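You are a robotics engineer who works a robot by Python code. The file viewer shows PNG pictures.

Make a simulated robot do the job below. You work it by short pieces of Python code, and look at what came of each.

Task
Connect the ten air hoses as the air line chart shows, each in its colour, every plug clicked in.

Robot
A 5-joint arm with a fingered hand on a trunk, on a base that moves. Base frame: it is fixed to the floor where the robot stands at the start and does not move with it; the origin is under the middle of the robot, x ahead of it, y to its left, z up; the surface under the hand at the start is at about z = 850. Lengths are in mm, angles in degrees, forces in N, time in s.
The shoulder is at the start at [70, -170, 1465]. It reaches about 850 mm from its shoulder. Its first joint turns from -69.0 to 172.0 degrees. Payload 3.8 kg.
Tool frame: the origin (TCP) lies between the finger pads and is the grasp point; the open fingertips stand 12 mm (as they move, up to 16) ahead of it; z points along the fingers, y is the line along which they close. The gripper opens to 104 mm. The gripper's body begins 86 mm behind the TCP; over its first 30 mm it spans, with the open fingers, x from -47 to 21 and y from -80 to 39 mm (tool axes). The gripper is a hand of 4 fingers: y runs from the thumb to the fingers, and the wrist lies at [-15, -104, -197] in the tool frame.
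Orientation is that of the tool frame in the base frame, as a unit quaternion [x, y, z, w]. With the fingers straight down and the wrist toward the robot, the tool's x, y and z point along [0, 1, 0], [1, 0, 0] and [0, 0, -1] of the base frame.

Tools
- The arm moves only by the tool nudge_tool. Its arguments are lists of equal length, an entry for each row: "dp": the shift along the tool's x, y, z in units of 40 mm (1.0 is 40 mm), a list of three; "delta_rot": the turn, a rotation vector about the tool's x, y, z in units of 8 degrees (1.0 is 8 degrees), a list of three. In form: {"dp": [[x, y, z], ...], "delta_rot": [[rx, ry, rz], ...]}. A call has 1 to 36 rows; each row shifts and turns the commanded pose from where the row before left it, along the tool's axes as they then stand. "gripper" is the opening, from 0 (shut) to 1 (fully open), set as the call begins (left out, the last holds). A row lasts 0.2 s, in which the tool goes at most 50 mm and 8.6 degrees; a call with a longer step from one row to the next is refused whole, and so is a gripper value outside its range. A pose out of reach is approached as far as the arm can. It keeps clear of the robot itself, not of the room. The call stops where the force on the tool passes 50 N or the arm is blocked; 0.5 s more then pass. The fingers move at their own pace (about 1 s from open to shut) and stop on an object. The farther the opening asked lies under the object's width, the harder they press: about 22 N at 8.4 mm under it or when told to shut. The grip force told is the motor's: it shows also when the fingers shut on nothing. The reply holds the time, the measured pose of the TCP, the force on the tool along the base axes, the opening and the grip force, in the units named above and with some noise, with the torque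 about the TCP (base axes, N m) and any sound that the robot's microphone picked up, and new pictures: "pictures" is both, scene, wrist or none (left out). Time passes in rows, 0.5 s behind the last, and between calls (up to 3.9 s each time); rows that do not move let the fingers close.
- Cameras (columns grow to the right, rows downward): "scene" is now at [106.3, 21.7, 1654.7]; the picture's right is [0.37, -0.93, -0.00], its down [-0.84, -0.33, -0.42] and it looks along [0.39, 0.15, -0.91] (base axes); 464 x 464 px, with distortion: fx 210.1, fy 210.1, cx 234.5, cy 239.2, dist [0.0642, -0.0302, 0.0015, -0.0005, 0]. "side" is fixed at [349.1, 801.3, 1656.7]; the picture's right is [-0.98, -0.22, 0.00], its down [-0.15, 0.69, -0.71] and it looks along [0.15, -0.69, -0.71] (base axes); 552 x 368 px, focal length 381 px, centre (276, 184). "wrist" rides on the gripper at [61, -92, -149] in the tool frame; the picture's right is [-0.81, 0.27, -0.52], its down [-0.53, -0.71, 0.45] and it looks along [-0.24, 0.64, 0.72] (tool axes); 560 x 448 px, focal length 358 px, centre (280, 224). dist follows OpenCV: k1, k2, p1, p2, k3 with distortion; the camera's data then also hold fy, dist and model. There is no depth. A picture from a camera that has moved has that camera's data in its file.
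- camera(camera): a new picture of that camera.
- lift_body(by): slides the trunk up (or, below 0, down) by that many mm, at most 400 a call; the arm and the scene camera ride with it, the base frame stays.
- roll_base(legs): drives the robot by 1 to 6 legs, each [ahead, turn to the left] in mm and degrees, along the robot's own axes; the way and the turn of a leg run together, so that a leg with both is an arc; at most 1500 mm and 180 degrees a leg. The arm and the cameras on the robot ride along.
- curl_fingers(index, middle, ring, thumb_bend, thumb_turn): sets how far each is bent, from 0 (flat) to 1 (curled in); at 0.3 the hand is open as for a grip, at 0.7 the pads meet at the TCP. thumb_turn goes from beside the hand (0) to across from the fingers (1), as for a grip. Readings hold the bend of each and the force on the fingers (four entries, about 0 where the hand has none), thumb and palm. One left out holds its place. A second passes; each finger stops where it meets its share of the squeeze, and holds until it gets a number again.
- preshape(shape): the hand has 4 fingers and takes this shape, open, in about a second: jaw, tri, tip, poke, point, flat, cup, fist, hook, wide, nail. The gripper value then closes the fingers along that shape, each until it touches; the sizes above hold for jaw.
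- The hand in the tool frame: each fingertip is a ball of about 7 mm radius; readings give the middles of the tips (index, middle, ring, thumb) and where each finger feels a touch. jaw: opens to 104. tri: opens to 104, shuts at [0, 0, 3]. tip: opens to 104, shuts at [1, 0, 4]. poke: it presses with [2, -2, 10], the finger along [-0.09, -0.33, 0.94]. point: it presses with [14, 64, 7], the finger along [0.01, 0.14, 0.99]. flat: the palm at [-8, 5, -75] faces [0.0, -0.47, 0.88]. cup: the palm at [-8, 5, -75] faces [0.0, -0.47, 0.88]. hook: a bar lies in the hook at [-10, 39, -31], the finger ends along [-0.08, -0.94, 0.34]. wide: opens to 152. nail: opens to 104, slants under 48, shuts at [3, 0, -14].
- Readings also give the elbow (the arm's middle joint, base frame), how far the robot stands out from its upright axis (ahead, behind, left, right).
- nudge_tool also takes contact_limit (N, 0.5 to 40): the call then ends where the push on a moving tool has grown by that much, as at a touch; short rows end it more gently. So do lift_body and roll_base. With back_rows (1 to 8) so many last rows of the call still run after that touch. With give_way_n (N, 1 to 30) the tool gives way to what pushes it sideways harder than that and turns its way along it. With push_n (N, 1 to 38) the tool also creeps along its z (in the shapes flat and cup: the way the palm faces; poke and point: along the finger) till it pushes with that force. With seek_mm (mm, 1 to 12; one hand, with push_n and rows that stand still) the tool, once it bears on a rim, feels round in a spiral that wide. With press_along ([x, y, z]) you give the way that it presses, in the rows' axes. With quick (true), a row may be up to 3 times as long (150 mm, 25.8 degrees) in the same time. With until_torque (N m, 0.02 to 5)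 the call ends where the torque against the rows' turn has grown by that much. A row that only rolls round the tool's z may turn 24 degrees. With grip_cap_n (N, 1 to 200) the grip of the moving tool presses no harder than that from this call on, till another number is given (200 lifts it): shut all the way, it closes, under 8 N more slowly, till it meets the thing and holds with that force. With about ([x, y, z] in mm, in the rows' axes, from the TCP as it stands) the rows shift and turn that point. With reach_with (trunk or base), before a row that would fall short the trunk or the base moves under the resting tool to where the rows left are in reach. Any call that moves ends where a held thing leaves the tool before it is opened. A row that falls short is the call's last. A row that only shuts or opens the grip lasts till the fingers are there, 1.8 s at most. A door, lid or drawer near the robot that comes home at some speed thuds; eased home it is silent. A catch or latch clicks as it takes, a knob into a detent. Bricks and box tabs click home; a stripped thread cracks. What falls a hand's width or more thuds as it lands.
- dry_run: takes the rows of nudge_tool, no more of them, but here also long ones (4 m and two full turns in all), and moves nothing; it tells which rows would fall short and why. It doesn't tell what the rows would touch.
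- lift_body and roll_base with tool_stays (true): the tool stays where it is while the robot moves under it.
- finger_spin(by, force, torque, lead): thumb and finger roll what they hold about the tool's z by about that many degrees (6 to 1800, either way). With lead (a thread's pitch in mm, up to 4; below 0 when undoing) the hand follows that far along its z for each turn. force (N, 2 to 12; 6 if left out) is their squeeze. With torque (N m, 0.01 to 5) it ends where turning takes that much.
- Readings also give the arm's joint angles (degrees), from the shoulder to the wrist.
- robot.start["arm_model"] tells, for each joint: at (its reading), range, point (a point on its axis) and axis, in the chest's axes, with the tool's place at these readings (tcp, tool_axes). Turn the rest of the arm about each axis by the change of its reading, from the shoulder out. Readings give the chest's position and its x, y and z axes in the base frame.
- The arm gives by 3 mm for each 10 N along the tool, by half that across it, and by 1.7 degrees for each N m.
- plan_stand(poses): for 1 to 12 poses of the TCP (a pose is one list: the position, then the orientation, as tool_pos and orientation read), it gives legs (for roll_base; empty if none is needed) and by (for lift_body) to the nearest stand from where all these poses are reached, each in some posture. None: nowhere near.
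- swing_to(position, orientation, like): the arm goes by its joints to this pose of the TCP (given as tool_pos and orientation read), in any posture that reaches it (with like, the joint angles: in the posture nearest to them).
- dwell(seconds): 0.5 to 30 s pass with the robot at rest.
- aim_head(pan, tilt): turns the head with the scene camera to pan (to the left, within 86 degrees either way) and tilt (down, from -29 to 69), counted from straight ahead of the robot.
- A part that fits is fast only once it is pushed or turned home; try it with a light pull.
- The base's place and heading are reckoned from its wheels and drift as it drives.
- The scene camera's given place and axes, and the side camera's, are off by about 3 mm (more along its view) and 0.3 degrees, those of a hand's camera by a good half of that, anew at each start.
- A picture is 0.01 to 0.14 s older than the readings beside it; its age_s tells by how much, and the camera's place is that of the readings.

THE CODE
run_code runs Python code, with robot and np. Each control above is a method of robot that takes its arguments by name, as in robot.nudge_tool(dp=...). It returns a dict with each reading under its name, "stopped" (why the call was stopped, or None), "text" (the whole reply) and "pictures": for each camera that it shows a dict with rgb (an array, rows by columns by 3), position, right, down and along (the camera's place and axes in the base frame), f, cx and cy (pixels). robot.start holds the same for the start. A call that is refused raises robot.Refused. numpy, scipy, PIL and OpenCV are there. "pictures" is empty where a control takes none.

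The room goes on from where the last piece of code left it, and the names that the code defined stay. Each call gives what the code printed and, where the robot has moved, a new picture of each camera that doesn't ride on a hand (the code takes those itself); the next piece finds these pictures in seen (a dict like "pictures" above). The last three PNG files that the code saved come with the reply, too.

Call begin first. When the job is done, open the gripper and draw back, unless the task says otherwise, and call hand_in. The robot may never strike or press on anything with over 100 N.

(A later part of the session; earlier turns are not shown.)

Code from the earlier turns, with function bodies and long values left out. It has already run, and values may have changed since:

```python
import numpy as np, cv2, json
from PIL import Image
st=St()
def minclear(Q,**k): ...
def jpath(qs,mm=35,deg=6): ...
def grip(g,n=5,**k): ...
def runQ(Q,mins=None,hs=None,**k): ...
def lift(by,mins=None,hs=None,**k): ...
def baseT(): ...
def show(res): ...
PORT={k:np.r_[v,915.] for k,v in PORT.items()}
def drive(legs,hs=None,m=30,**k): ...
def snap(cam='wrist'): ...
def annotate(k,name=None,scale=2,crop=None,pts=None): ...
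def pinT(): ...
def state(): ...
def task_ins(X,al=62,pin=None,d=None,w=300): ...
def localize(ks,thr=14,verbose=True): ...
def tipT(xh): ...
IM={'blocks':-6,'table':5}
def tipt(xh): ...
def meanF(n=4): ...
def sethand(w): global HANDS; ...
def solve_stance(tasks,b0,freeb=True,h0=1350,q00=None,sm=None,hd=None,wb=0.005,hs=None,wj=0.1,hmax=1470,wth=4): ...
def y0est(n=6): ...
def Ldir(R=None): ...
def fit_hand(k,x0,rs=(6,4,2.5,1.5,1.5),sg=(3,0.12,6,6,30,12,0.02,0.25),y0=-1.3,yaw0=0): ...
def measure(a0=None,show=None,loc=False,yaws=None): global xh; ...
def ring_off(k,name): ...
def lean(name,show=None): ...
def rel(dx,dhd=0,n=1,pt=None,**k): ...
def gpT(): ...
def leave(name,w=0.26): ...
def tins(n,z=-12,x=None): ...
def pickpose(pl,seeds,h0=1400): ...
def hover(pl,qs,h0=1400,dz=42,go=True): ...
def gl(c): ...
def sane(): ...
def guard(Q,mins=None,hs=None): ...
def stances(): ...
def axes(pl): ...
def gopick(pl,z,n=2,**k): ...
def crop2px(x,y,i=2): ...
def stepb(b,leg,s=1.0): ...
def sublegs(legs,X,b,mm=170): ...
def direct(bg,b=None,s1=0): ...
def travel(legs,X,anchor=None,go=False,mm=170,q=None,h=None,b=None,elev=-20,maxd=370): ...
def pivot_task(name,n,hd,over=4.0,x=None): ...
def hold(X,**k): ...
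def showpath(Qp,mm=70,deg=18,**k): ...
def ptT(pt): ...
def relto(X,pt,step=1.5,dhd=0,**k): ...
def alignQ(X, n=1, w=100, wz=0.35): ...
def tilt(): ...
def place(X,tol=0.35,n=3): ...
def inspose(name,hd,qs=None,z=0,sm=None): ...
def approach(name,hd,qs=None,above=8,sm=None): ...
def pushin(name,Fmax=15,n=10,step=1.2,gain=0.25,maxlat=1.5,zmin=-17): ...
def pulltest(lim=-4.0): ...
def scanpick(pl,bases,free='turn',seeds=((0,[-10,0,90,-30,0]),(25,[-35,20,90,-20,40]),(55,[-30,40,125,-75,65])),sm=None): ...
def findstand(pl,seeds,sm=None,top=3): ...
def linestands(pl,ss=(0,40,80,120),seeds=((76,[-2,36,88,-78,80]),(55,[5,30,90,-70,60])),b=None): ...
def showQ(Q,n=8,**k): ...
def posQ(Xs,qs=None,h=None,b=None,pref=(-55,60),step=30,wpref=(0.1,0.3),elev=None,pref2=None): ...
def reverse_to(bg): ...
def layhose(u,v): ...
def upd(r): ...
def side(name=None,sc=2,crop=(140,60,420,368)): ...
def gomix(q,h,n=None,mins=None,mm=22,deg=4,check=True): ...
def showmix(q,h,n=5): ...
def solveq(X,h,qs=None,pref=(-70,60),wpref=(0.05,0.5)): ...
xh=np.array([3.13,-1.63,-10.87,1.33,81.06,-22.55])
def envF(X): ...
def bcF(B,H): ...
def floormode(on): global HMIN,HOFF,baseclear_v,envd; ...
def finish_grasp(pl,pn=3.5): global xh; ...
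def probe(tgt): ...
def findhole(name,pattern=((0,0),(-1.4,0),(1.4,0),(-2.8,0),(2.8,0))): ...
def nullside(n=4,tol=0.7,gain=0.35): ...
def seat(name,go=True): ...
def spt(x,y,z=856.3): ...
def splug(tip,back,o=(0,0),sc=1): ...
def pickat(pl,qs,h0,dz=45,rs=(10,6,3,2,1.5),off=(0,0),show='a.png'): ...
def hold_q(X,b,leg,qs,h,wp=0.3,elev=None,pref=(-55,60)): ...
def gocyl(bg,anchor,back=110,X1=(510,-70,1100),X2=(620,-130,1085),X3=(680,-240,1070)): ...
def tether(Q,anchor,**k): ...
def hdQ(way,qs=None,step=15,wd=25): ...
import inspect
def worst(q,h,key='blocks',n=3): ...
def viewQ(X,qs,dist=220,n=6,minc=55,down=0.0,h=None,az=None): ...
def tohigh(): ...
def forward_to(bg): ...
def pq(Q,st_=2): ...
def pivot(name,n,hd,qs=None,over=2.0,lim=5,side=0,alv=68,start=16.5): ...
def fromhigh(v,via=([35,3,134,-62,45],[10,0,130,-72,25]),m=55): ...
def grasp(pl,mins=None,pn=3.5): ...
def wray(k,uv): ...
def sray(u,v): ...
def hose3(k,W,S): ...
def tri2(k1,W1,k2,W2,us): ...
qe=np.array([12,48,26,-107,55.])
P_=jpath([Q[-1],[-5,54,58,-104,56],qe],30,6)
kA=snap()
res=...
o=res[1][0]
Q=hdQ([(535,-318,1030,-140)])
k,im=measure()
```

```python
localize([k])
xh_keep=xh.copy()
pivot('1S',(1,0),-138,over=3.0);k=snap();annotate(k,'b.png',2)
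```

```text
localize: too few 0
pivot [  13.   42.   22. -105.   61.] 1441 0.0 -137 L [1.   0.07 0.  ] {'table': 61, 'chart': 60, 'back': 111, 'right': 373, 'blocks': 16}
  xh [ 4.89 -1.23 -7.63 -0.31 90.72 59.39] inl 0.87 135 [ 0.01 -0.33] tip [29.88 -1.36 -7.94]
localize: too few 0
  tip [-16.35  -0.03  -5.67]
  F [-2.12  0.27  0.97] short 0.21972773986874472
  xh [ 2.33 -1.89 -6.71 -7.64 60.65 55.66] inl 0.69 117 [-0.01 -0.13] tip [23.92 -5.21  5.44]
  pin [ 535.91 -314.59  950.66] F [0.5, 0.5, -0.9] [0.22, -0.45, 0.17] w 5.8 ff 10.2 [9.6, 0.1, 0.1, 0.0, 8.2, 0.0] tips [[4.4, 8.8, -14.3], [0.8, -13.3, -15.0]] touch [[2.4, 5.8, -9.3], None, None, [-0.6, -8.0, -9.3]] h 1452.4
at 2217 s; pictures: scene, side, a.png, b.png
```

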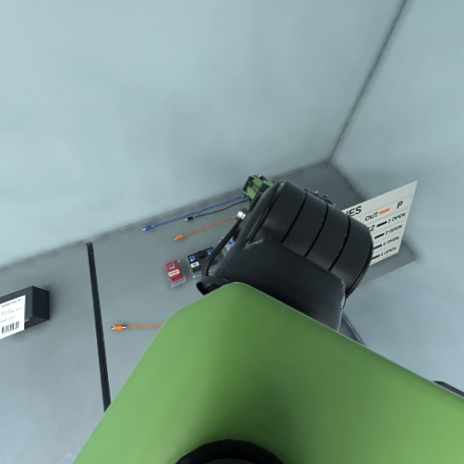

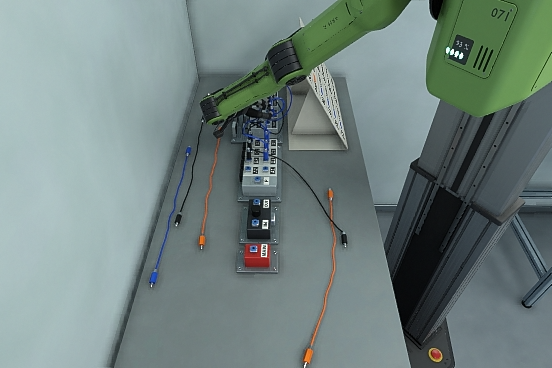

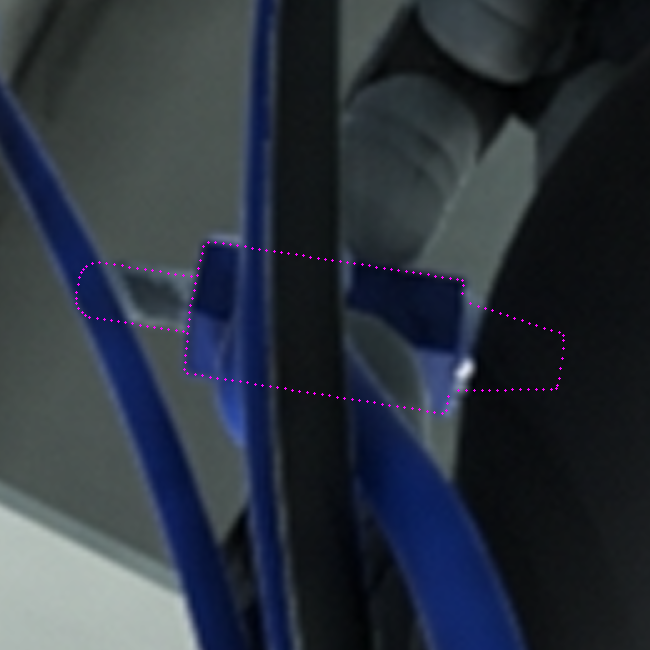

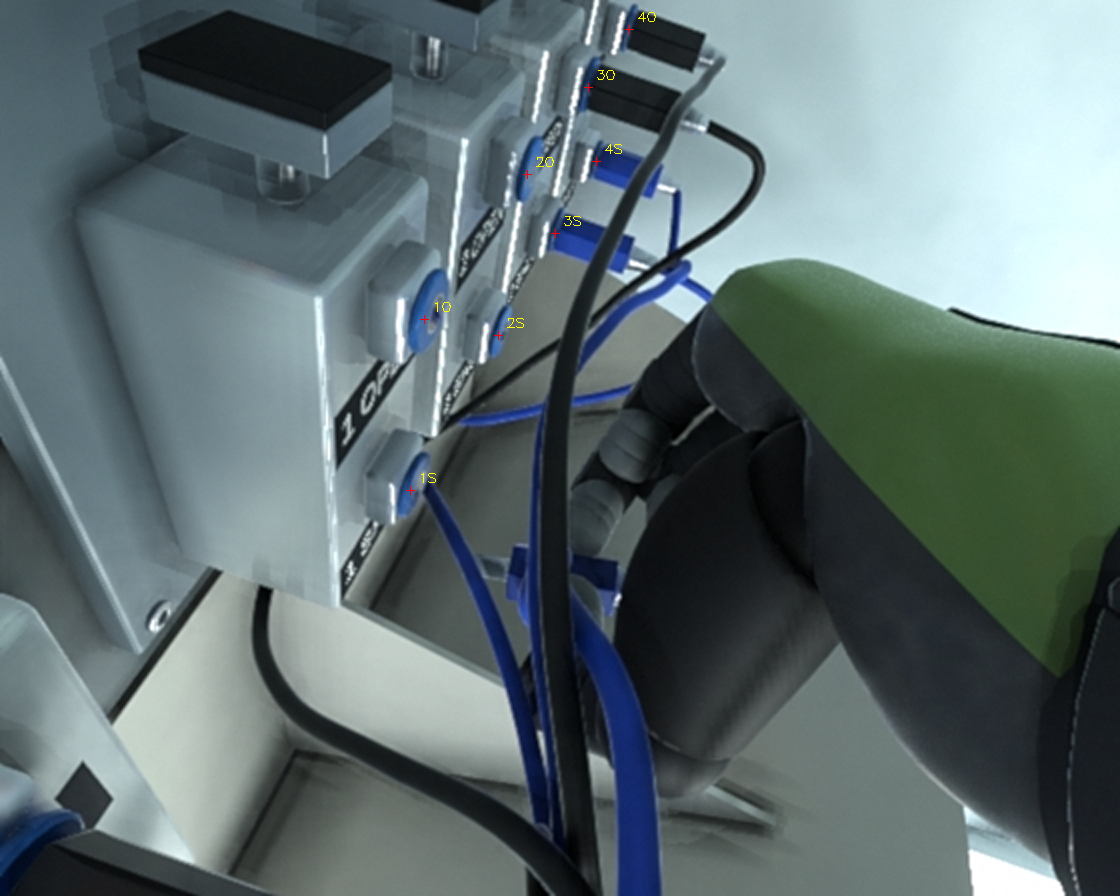

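```python
lift(1487-st.cp[2],mins=IM);meanF(3)
k,im=measure(a0=[58,65,72],yaws=[-8,-2],show='a.png');localize([k]);annotate(k,'b.png',2);state()
for hd in (-128,-138,-148): o=inspose('1S',hd);print(worst(o['q'],o['h']-12))
```

```text
xh [  2.9   -2.2   -7.62 -10.99  65.8   54.42] inl 0.81 142 [-0.01 -0.03] tip [25.29 -6.97  2.44]
localize: too few 1
  pin [ 534.87 -316.34  983.83] F [-0.6, -0.1, -0.7] [0.02, 0.12, -0.47] w 5.8 ff 9.9 [9.6, 0.0, 0.0, 0.0, 8.3, 0.0] tips [[4.4, 8.8, -14.3], [0.8, -13.3, -15.0]] touch [[1.7, 5.4, -9.5], None, None, [0.1, -8.4, -9.7]] h 1486.7
inspose [  19.   45.   12. -108.   70.] 1416 19.7 -145 {'table': 63, 'chart': 62, 'back': 94, 'right': 365, 'blocks': 18}
[(4, 6.1, [539.0, -311.0, 925.0], 8.5), (5, 7.6, [548.0, -295.0, 925.0], 11.0), (0, 13.5, [535.0, -334.0, 927.0], 7.5)]
inspose [  20.   45.   12. -108.   70.] 1414 19.7 -146 {'table': 63, 'chart': 61, 'back': 93, 'right': 365, 'blocks': 18}
[(4, 6.1, [539.0, -311.0, 925.0], 8.5), (5, 7.6, [548.0, -294.0, 925.0], 11.0), (0, 13.4, [534.0, -334.0, 927.0], 7.5)]
inspose [  20.   45.   11. -108.   70.] 1412 19.7 -147 {'table': 62, 'chart': 61, 'back': 92, 'right': 365, 'blocks': 18}
[(4, 6.1, [539.0, -311.0, 925.0], 8.5), (5, 7.6, [548.0, -294.0, 925.0], 11.0), (0, 13.3, [534.0, -334.0, 927.0], 7.5)]
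at 2219 s; pictures: scene, side, a.png, b.png
```

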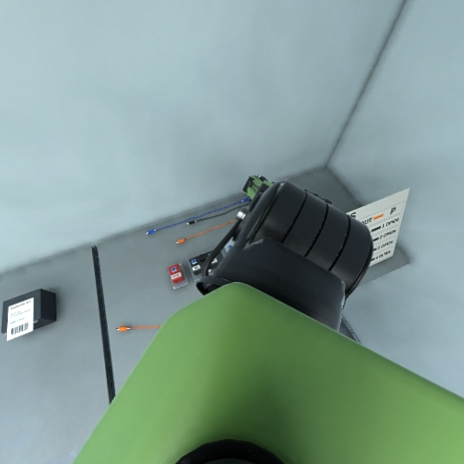

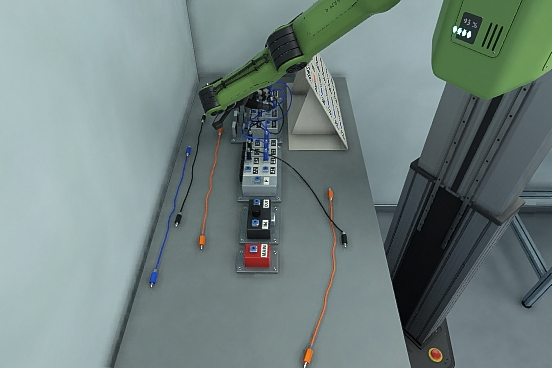

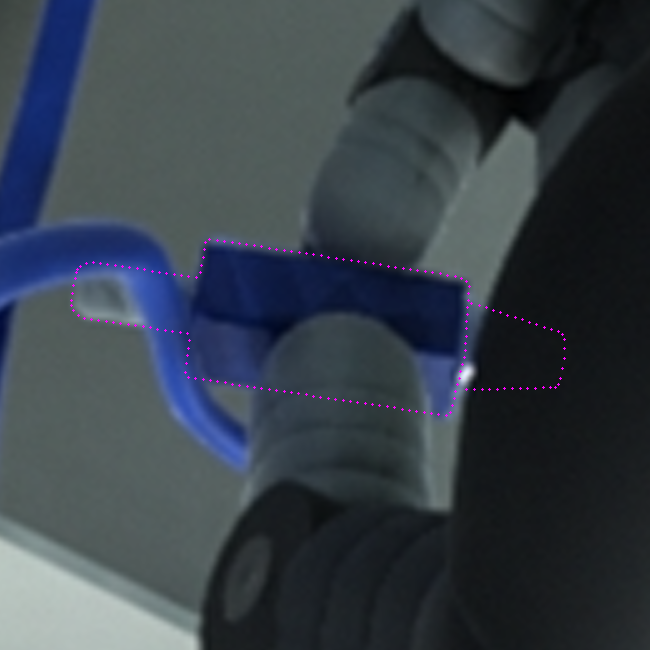

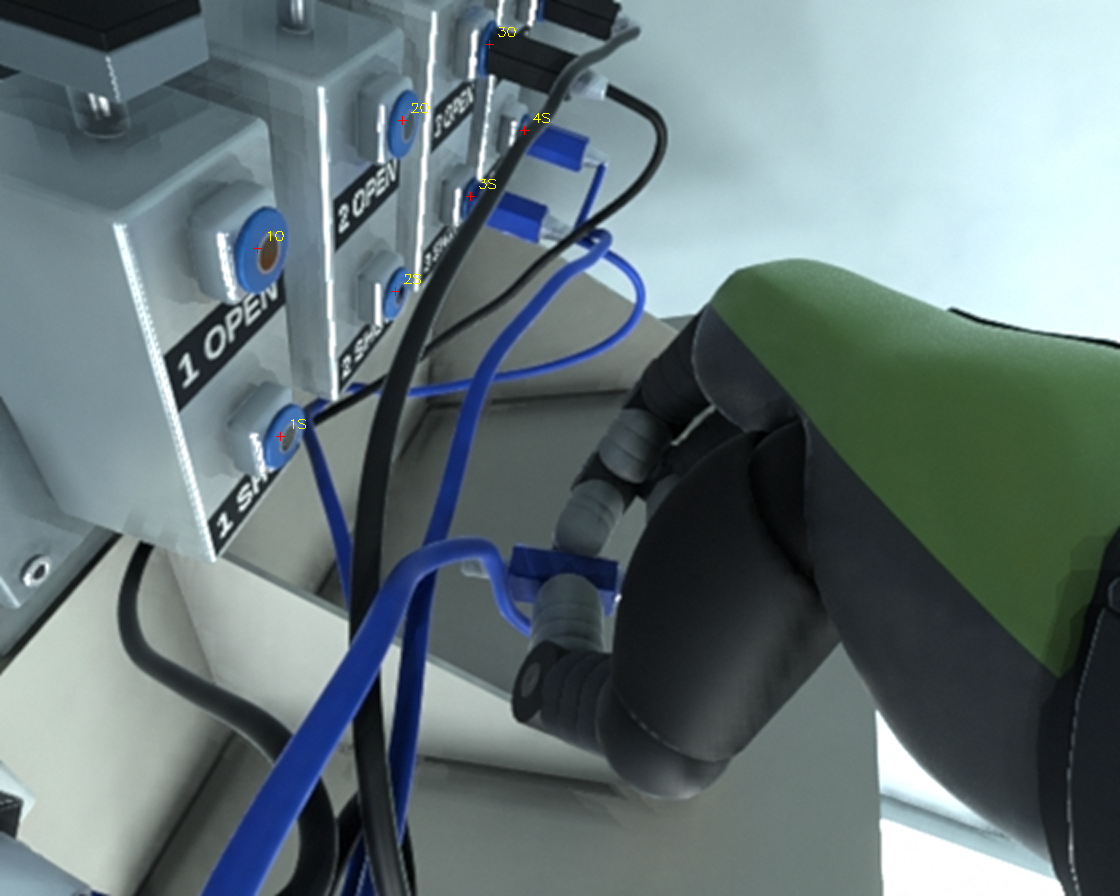

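```python
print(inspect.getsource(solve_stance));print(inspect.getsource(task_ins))
xh[3]=-10;xh[4]=64
for fr in ('turn',True):
    res=solve_stance([tins('1S',x=xh)],baseT(),fr,1430,[st.q],hd=[-138],hmax=1455,sm={'blocks':4,'chart':40});show(res)
```

```text
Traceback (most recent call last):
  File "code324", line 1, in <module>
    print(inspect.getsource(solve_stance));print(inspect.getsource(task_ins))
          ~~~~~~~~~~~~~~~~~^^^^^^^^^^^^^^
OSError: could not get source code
at 2219 s; pictures: none, as the robot has not moved
```

```python
xh[3]=-10;xh[4]=64
for fr in ('turn',True):
  for hd in (-125,-140):
    res=solve_stance([tins('1S',x=xh)],baseT(),fr,1430,[st.q],hd=[hd],hmax=1455,sm={'blocks':4,'chart':40});show(res)
```

```text
base [112.11  78.02  46.11] cost 0.5 [ 36.27 478.02  76.69 374.83 385.  ]
    q [   3.   41.   25. -100.   72.] h 1454 err 0.0 hd -124 [47, 70, 127, 379, 6]
base [112.11  78.02  41.48] cost 2.1 [ 36.27 478.02  86.19 371.77 385.  ]
    q [  14.   44.   18. -108.   70.] h 1411 err 0.0 hd -138 [47, 73, 94, 372, 6]
base [100.58  85.3   46.01] cost 0.6 [ 34.99 485.3   88.41 386.72 385.  ]
    q [   4.   43.   25. -101.   70.] h 1440 err 0.0 hd -124 [47, 70, 127, 379, 6]
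base [138.58  67.7   39.77] cost 1.8 [ 35.02 467.7   63.28 349.7  385.  ]
    q [  12.   40.   20. -108.   73.] h 1439 err 0.1 hd -139 [47, 73, 93, 372, 6]
at 2219 s; pictures: none, as the robot has not moved
```

```python
runQ(jpath([st.q,qe],15,4));drive([[0.,float(45-baseT()[2])]]);meanF(3);kA=snap()
res=solve_stance([tins('1S',x=xh)],baseT(),False,1440,[[4,42,25,-101,71]],hd=[-127],hmax=1455,sm={'blocks':4,'chart':40});show(res);o=res[1][0]
qh=o['q']+[0,5,0,0,-4];showpath([st.q,qh],25,6)
runQ(jpath([st.q,qh],15,4),mins={'blocks':40});meanF(3)
k,im=measure(a0=[58,65,72],yaws=[-10,-4],show='a.png');localize([kA,k]);annotate(k,'b.png',2);state()
```

```text
t 2221.3 stop None | T [ 602.76 -304.74 1024.91] q [  11.9   47.9   26.5 -107.2   54.9] h 1486.2 F [0.0, -0.3, -0.5] w 5.8 ff 10.3 
   base [115.73  83.19  44.37]
base [115.73  83.19  44.37] cost 12.9 [ 30.04 483.19  76.6  376.72 385.  ]
    q [   4.   42.   26. -103.   71.] h 1446 err 0.0 hd -127 [47, 71, 121, 378, 6]
[  12.   48.   26. -107.   55.] [ 615. -304. 1029.] -128 [159, 145, 53, 387, 91]
[   9.   47.   26. -106.   59.] [ 603. -319. 1020.] -127 [146, 133, 68, 372, 85]
[   7.   47.   26. -104.   63.] [ 590. -335. 1013.] -126 [135, 119, 83, 357, 82]
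[   4.   47.   26. -103.   67.] [ 577. -350. 1006.] -126 [125, 105, 98, 342, 80]
  xh [ 2.14 -2.01 -7.39 -6.93 61.78 58.17] inl 0.88 160 [ 0.01 -0.06] tip [24.01 -5.03  4.35]
localize n 7 shift [-0.36  1.1   0.05 -1.41] rms 0.24 dz -1.11
  pin [ 576.88 -348.84 1004.03] F [-0.2, 0.1, 0.2] [0.16, 0.0, -0.06] w 5.8 ff 9.4 [9.4, 0.0, 0.1, 0.0, 8.2, 0.1] tips [[4.4, 8.8, -14.3], [0.8, -13.3, -15.0]] touch [[1.6, 4.8, -9.3], None, None, [0.6, -8.1, -8.8]] h 1487.2
at 2225 s; pictures: scene, side, a.png, b.png
```

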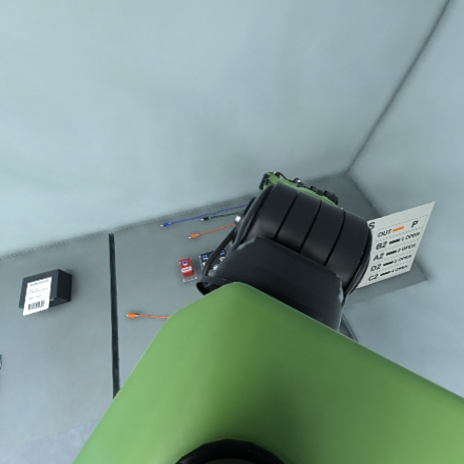

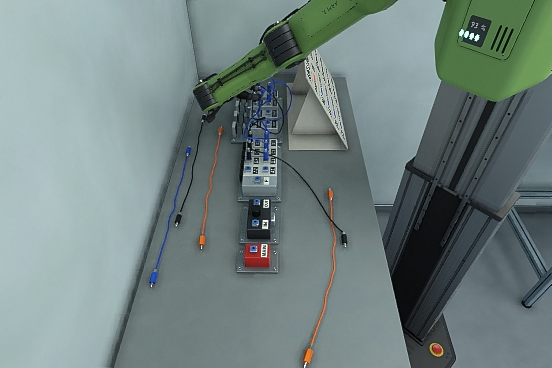

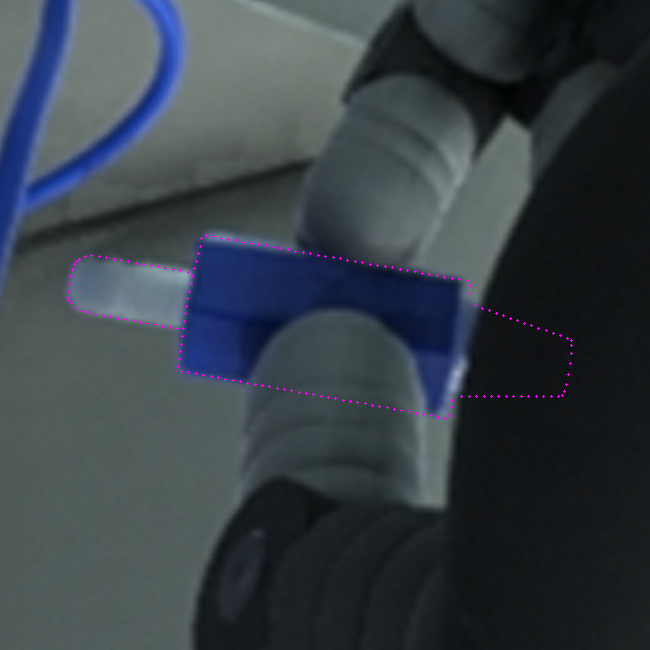

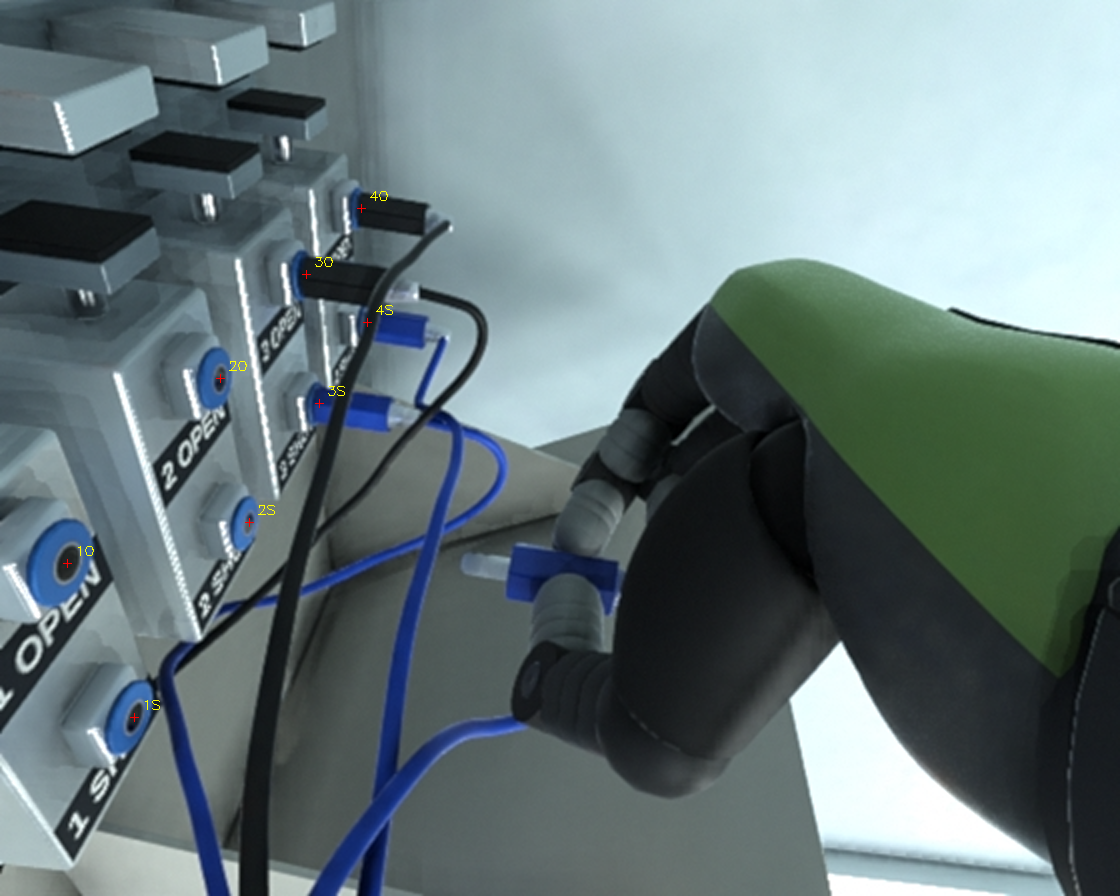

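```python
xh_keep=xh.copy()
approach('1S',-128);print(meanF(3));k=snap();annotate(k,'b.png',4,(150,200,350,360));print(tipT(xh)-PORT['1S'],tilt());state()
o_=fit_hand(k,xh,y0=y0est(10));print(o_[0],o_[1]['inl'],tipt(o_[0]));Image.fromarray(o_[2]).save('a.png');print(ring_off(k,'1S'))
```

```text
inspose [ 12.  42.  12. -94.  70.] 1465 0.3 -130 {'table': 70, 'chart': 74, 'back': 115, 'right': 375, 'blocks': 18}
[-0.39 -0.24 -0.14]
[-1.01  0.28  6.69] 0.16298174897039672
  pin [ 551.33 -314.23  944.12] F [0.6, -0.1, -0.9] [0.01, -0.23, -0.05] w 5.8 ff 9.9 [9.4, 0.1, 0.1, 0.0, 8.2, 0.1] tips [[4.4, 8.8, -14.3], [0.8, -13.3, -15.0]] touch [[2.0, 5.1, -8.8], None, None, [-0.9, -7.4, -8.6]] h 1475.0
[ 2.91 -2.16 -7.54 -8.07 63.52 56.17] 0.96 [25.06 -5.67  3.5 ]
  rings 7 [-0.69  0.75  0.  ]
[-0.69  0.75  0.  ]
at 2229 s; pictures: scene, side, b.png, a.png
```

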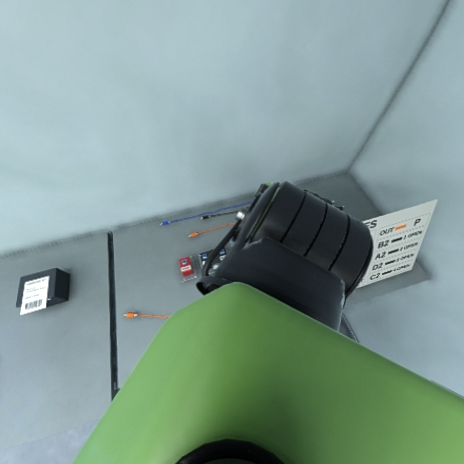

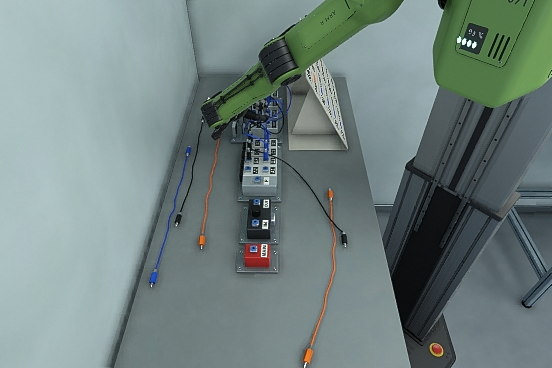

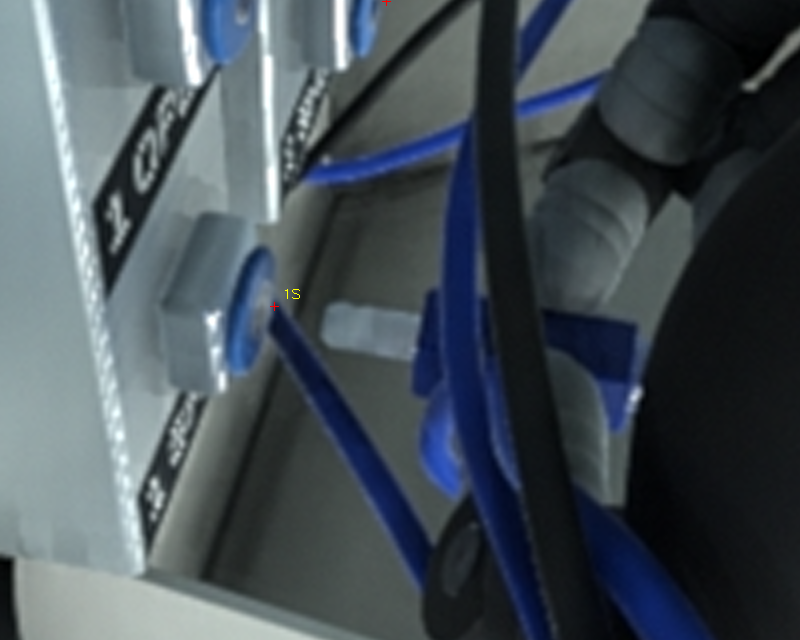

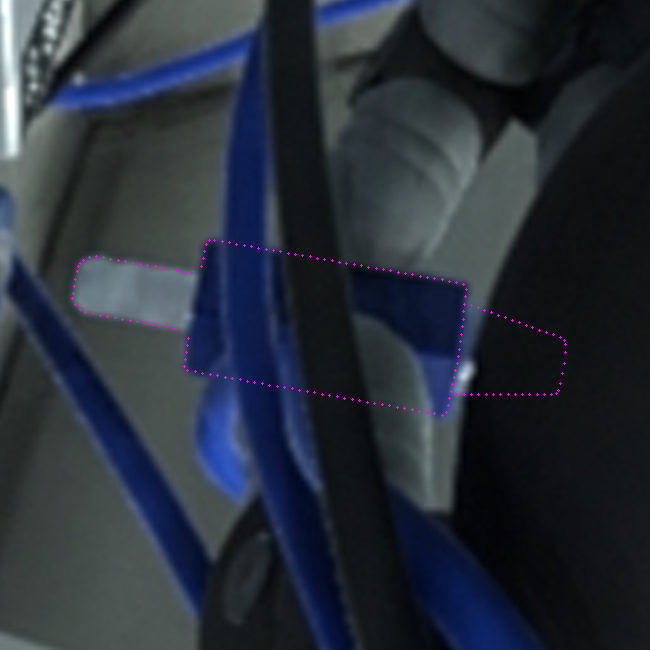

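```python
ok,tgt=findhole('1S');print(ok);state();k=snap();annotate(k,'b.png',4,(150,200,350,360))
```

```text
xh [ 2.87 -2.13 -7.43 -8.09 63.69 55.45] inl 0.95 119 [-0.   -0.31] tip [25.05 -5.65  3.55]
  rings 7 [-0.06  0.91  0.  ]
  xh [ 1.63 -1.87 -7.89 -6.77 61.74 63.74] inl 0.89 129 [0.03 0.31] tip [23.5  -4.81  3.86]
  rings 7 [-0.79  1.43  0.  ]
  xh [ 1.07 -1.74 -7.32 -4.44 59.55 56.18] inl 0.88 139 [0.03 0.31] tip [22.56 -3.68  5.32]
  rings 7 [-1.23  1.59  0.  ]
 try 0 0 resid [ 0.05 -0.21] z -0.64 True
   probe -3.36 [-0.53 -0.29  2.16]
True
  pin [ 553.17 -312.96  933.13] F [-0.6, -0.9, 1.9] [-0.47, -0.37, 2.16] w 6.3 ff 10.4 [11.3, 0.0, 0.0, 0.0, 9.4, 0.1] tips [[4.4, 8.8, -14.3], [0.8, -13.3, -15.0]] touch [[1.3, 5.4, -9.1], None, None, [-1.2, -7.1, -9.4]] h 1467.6
at 2241 s; pictures: scene, side, b.png
```

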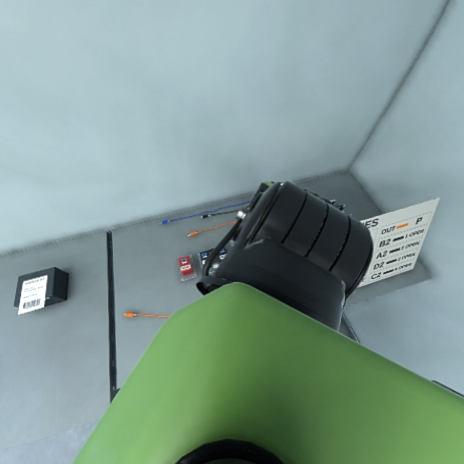

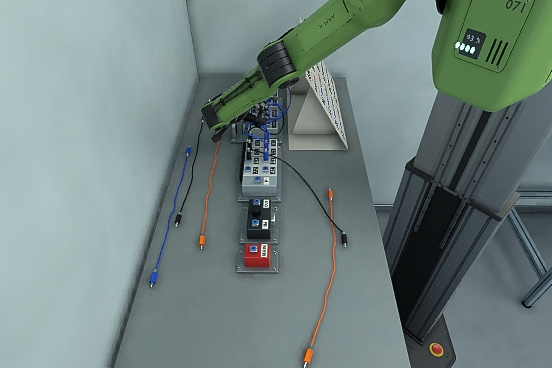

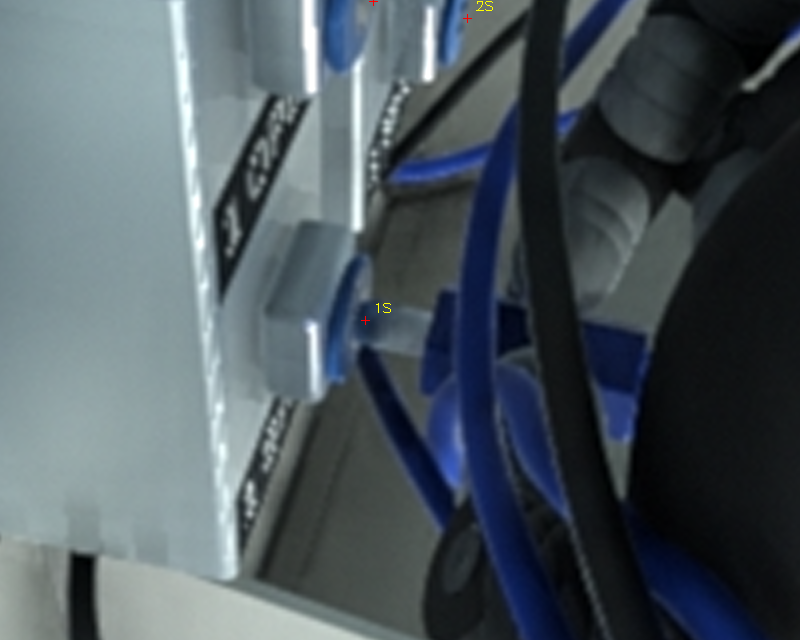

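```python
grip(0,3,grip_cap_n=13);h_=pushin('1S',5,n=6,gain=0.35,maxlat=2.5);k=snap();annotate(k,'b.png',4,(150,200,350,360))
```

```text
[-0.35  0.95 -4.25] [ 0.26 -0.89  3.54] [14.0, 11.0] 4.6 [1.0, 4.9, -7.7] [-0.9, -9.1, -8.3] 
   [-0.59  0.89 -6.08] [-0.3  -1.63  3.35] [14.4, 11.0] 4.6 [1.8, 4.5, -7.8] [-1.2, -9.7, -7.9] 
   [-0.93 -0.09 -6.88] [-0.15 -0.7   3.85] [13.9, 11.6] 4.6 [1.4, 5.5, -8.2] [-1.4, -9.6, -7.6] 
   [-0.3  -0.37 -7.92] [-0.63 -0.54  5.55] [14.0, 12.0] 4.7 [-0.2, 5.1, -8.1] [-1.6, -8.9, -7.5]
at 2247 s; pictures: scene, side, b.png
```

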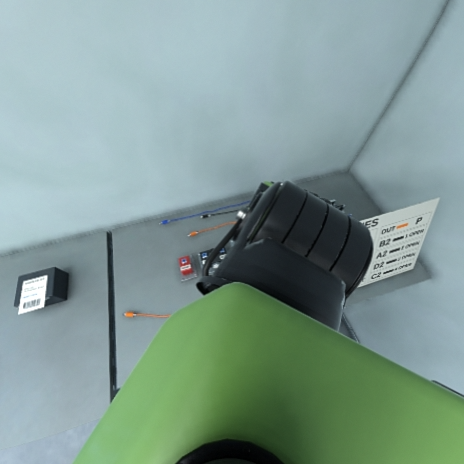

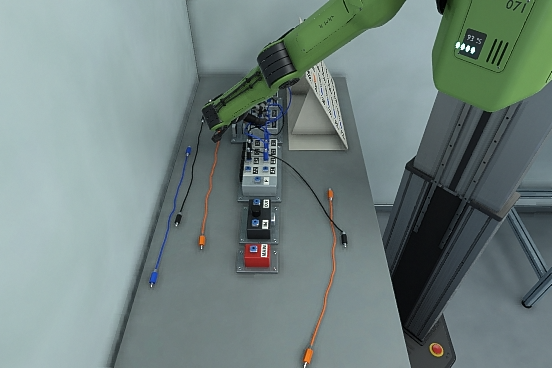

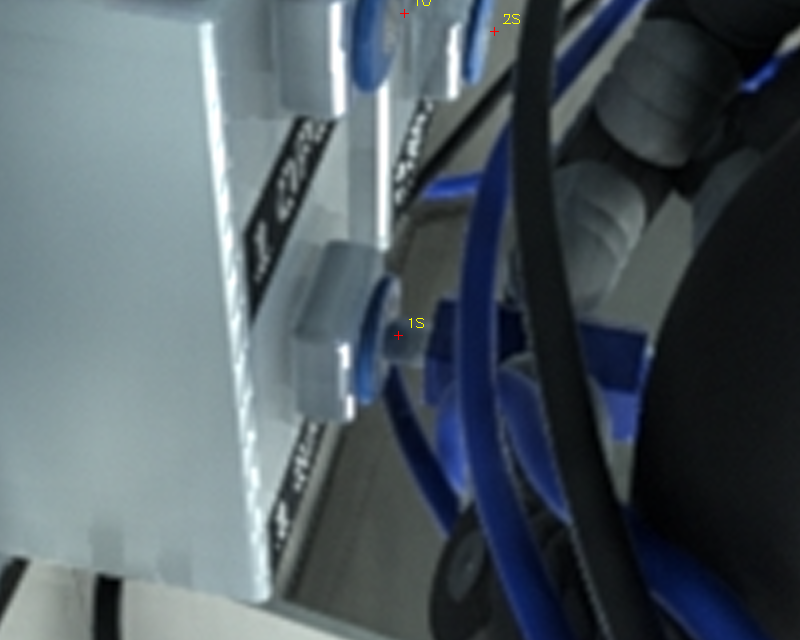

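```python
print(seat('1S'))
```

```text
[-0.37 -0.74 -8.3 ] [ 0.14 -0.69  6.43] [14.3, 11.7] 4.9 [0.3, 5.1, -9.9] [-1.6, -8.8, -8.4] 
   [ 0.06 -1.08 -8.99] [ 0.29 -0.78  7.67] [14.8, 11.8] 4.9 [0.3, 5.2, -9.1] [-1.9, -7.8, -8.7] 
  null [ 0.   -0.41  8.06] [ 554.09 -313.63  927.46]
   [ 0.18 -1.25 -9.24] [ 0.18 -0.4   9.71] [17.3, 15.1] 4.7 [0.8, 5.0, -8.1] [-3.5, -8.0, -8.4] 
   [  0.08  -1.24 -11.44] [ 0.41 -0.23  8.42] [17.0, 14.5] 4.6 [-0.7, 4.6, -9.1] [-3.2, -7.7, -9.7] 
   [  0.36  -1.45 -11.79] [ 0.42 -0.33 10.23] [16.9, 14.9] 4.7 [-0.1, 6.1, -7.7] [-3.1, -7.7, -9.3] 
   [  1.69  -1.5  -12.63] [ 0.79 -1.54 10.74] [18.5, 14.0] 4.7 [-0.1, 5.3, -7.9] [-3.0, -7.9, -9.4] 
   [  2.02  -1.17 -14.48] [0.67 0.69 8.91] [15.6, 15.3] 4.6 [-1.6, 5.0, -6.8] [-3.0, -8.2, -8.7] 
   [  2.56  -0.92 -16.77] [1.4  1.05 7.57] [14.2, 15.6] 4.6 [-0.4, 5.0, -7.0] [-2.9, -8.3, -8.4] 
   [  2.25  -0.19 -17.54] [1.99 0.55 8.25] [15.1, 15.9] 4.6 [-0.8, 4.8, -6.8] [-2.2, -7.2, -10.0] 
   [  3.57   0.19 -18.64] [0.9  0.47 9.39] [14.3, 16.4] 4.6 [-1.1, 5.0, -7.0] [-1.9, -8.3, -8.5] 
  null [0.22 0.1  5.64] [ 556.61 -312.89  918.52]
   [  3.06  -0.2  -18.5 ] [0.41 0.19 6.92] [14.4, 15.8] 4.5 [-1.2, 4.1, -7.0] [-2.1, -7.8, -8.7] 
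   [  2.64  -0.4  -18.45] [1.11 0.62 9.9 ] [14.5, 16.0] 4.5 [-1.0, 5.4, -6.8] [-1.3, -8.3, -7.3] 
   [  3.93  -0.12 -19.92] [0.38 0.48 9.86] [14.7, 16.9] 4.5 [-0.9, 5.0, -7.2] [-1.9, -7.4, -8.1] 
   [  3.9   -0.12 -19.93] [ 0.09  0.29 10.23] [14.7, 16.7] 4.5 [-1.3, 5.0, -7.1] [-1.1, -8.1, -8.5] 
   [  4.25   1.34 -21.99] [ 0.61  1.95 11.16] [14.8, 17.8] 4.5 [-1.3, 5.0, -7.4] [-2.7, -7.2, -9.0] 
  null [0.47 0.43 8.73] [ 557.67 -311.18  915.26]
   [  4.1    1.21 -21.86] [ 1.76 -0.19 10.86] [15.6, 16.3] 4.5 [-0.8, 5.6, -7.5] [-2.4, -7.8, -8.2] snap
  pull [ 0.54  0.96 -4.33] rose 3.4 [13.9, 15.2] 3.4
  left [-0.09  0.02  0.07]
True
at 2291 s; pictures: scene, side, a.png, b.png
```

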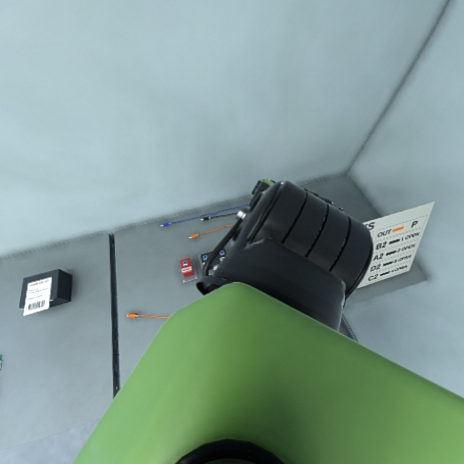

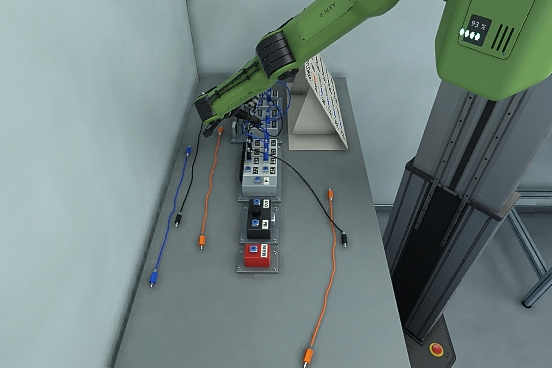

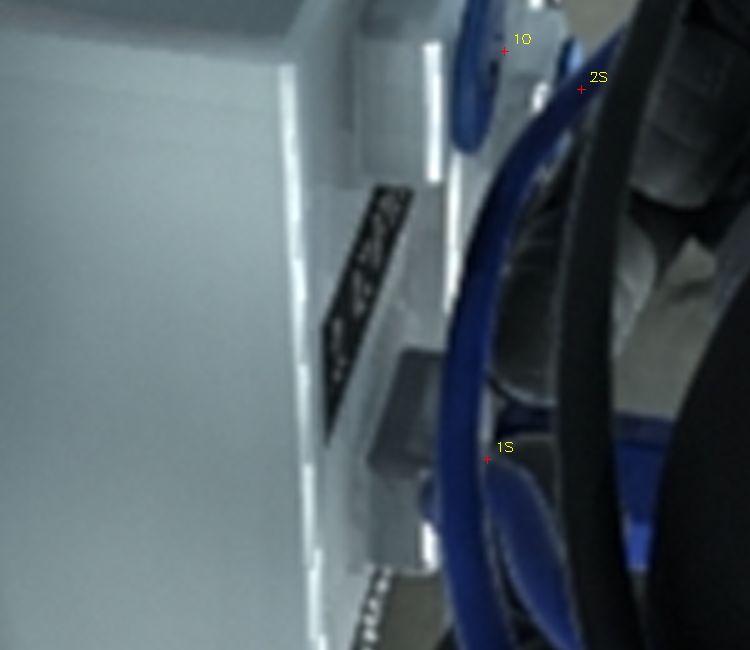

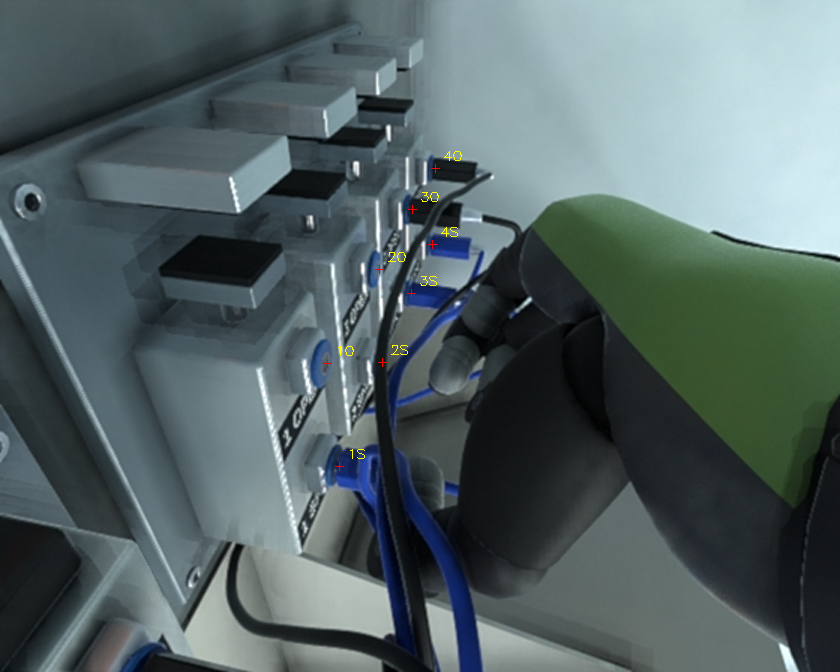

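```python
lift(1487-st.cp[2],mins=IM);print(meanF(3));rel(Ldir()*15+[0,0,15],n=3);meanF(3);k=snap();annotate(k,'a.png',4,(100,200,300,380))
P_=jpath([st.q,qe],15,4);print(minclear(P_));runQ(P_,mins={'blocks':15});meanF(3);k=snap();annotate(k,'b.png',2);state()
```

```text
[ 0.11 -0.06  0.1 ]
{'table': 100, 'chart': 120, 'back': 55, 'right': 381, 'blocks': 29}
  pin [ 614.83 -303.87 1029.56] F [0.2, -0.4, 0.9] [0.33, -0.41, 0.52] w 27.4 ff 0.0 [0.0, 0.0, 0.0, 0.0, 0.0, 0.0] tips [[1.6, 21.7, -14.3], [1.7, -21.8, -14.8]] touch None h 1485.4
at 2297 s; pictures: scene, side, a.png, b.png
```

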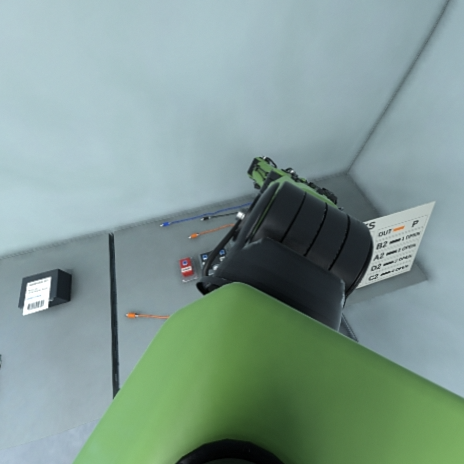

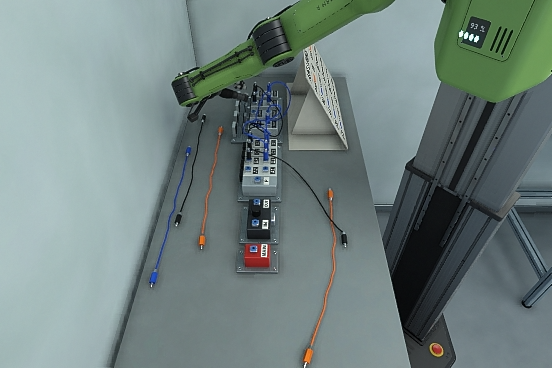

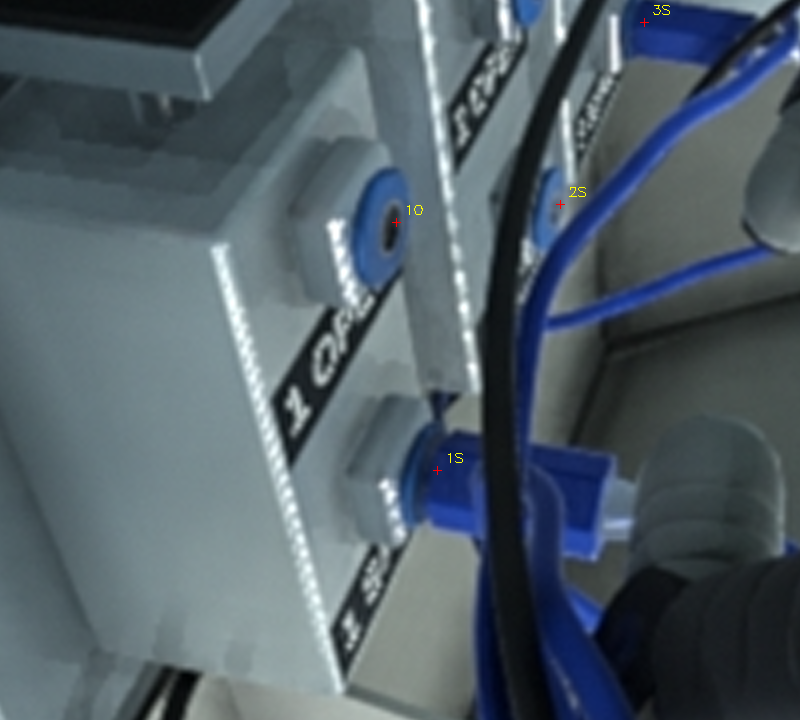

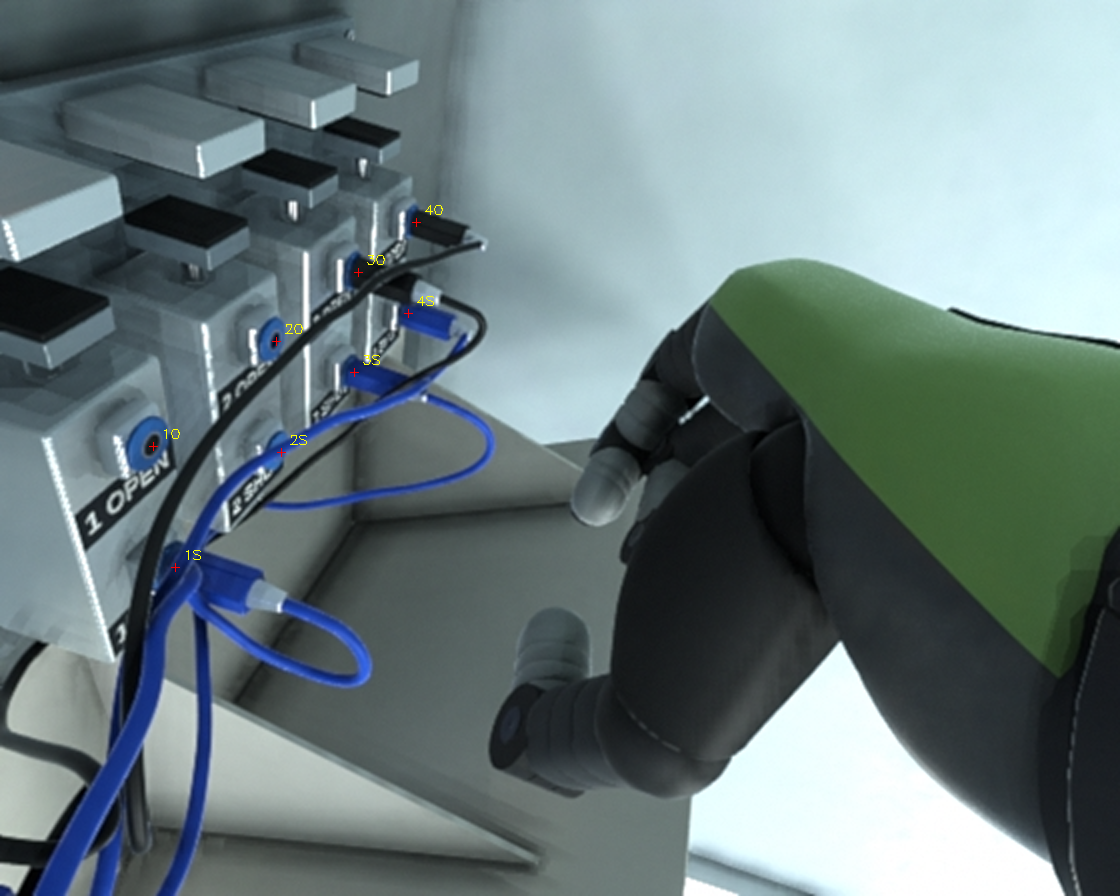

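```python
way=[st.q,[-5,54,58,-104,56],[-21,58,87,-102,56],[-40,70,120,-72,58]];P_=jpath(way,35,6);print(minclear(P_));runQ(P_,mins={'blocks':40,'table':40,'chart':35})
im=side('a.png',5,(290,170,400,290))
plk=np.array([331,113,76.]);sethand(22)
b=baseT()
for th in (44,25,5,-15):
  for L in (250,330):
    p_=stepb([b[0],b[1],th],[-L,0]);print('--',th,L,p_.round())
    scanpick(plk,[p_[:2]],seeds=((45,[-30,40,120,-84,70]),(20,[-10,10,100,-70,40]),(70,[-30,45,115,-90,110])),sm={'blocks':0})
```

```text
{'table': 158, 'chart': 116, 'back': 51, 'right': 375, 'blocks': 87}
-- 44 250 [-65. -90.  44.]
[-65. -90. 100.] 0.0 [-42.  36. 113. -92. 134.] 1397 0.0 -14 [-2, 121, 467, 569, 113] 149.0
[-65. -90. 100.] 0.0 [-42.  36. 113. -92. 134.] 1397 0.0 -14 [-2, 121, 467, 569, 113] 149.0
-- 44 330 [-122. -145.   44.]
[-122. -145.   91.] 0.0 [-24.  36. 102. -92. 116.] 1394 0.0 -14 [-2, 130, 467, 534, 113] 123.0
[-122. -145.   91.] 0.0 [-24.  36. 102. -92. 116.] 1394 0.0 -14 [-2, 130, 467, 534, 113] 123.0
-- 25 250 [-112.  -22.   25.]
[-112.  -22.   84.] 0.0 [-43.  43. 121. -92. 124.] 1355 0.0 -14 [-2, 122, 467, 547, 113] 145.0
[-112.  -22.   84.] 0.0 [-43.  43. 121. -92. 124.] 1355 0.0 -14 [-2, 122, 467, 547, 113] 145.0
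-- 25 330 [-184.  -56.   25.]
[-184.  -56.   73.] 0.0 [-21.  39. 110. -92. 101.] 1345 0.0 -14 [-1, 155, 467, 525, 113] 68.0
[-184.  -56.   73.] 0.0 [-21.  39. 110. -92. 101.] 1345 0.0 -14 [-2, 155, 467, 525, 113] 68.0
-- 5 250 [-134.   62.    5.]
[-134.   62.   71.] 0.0 [-46.  49. 126. -89. 119.] 1327 0.0 -14 [-2, 143, 467, 542, 113] 149.0
[-134.   62.   71.] 0.0 [-46.  49. 126. -89. 118.] 1327 0.0 -14 [-2, 143, 467, 542, 113] 149.0
-- 5 330 [-214.   55.    5.]
[-214.   55.   65.] 0.0 [-29.  42. 104. -76. 100.] 1383 0.0 -14 [-1, 230, 467, 553, 113] 73.0
[-214.   55.   56.] 0.0 [-17.  39. 115. -89.  84.] 1312 0.0 -14 [-1, 200, 467, 540, 113] 73.0
-- -15 250 [-126.  149.  -15.]
[-126.  149.   55.] 0.5 [-47.  55. 134. -88. 111.] 1288 0.1 -14 [-2, 158, 466, 535, 113] 142.0
[-126.  149.   55.] 0.5 [-47.  55. 134. -88. 111.] 1288 0.1 -14 [-2, 158, 466, 535, 113] 142.0
-- -15 330 [-204.  169.  -15.]
[-204.  169.   47.] 0.0 [-27.  42. 111. -73.  85.] 1352 0.0 -14 [-1, 264, 467, 570, 113] 142.0
[-204.  169.   60.] 0.0 [-43.  51. 107. -64. 110.] 1384 0.0 -14 [-1, 266, 467, 587, 113] 142.0
at 2301 s; pictures: scene, side, a.png
```

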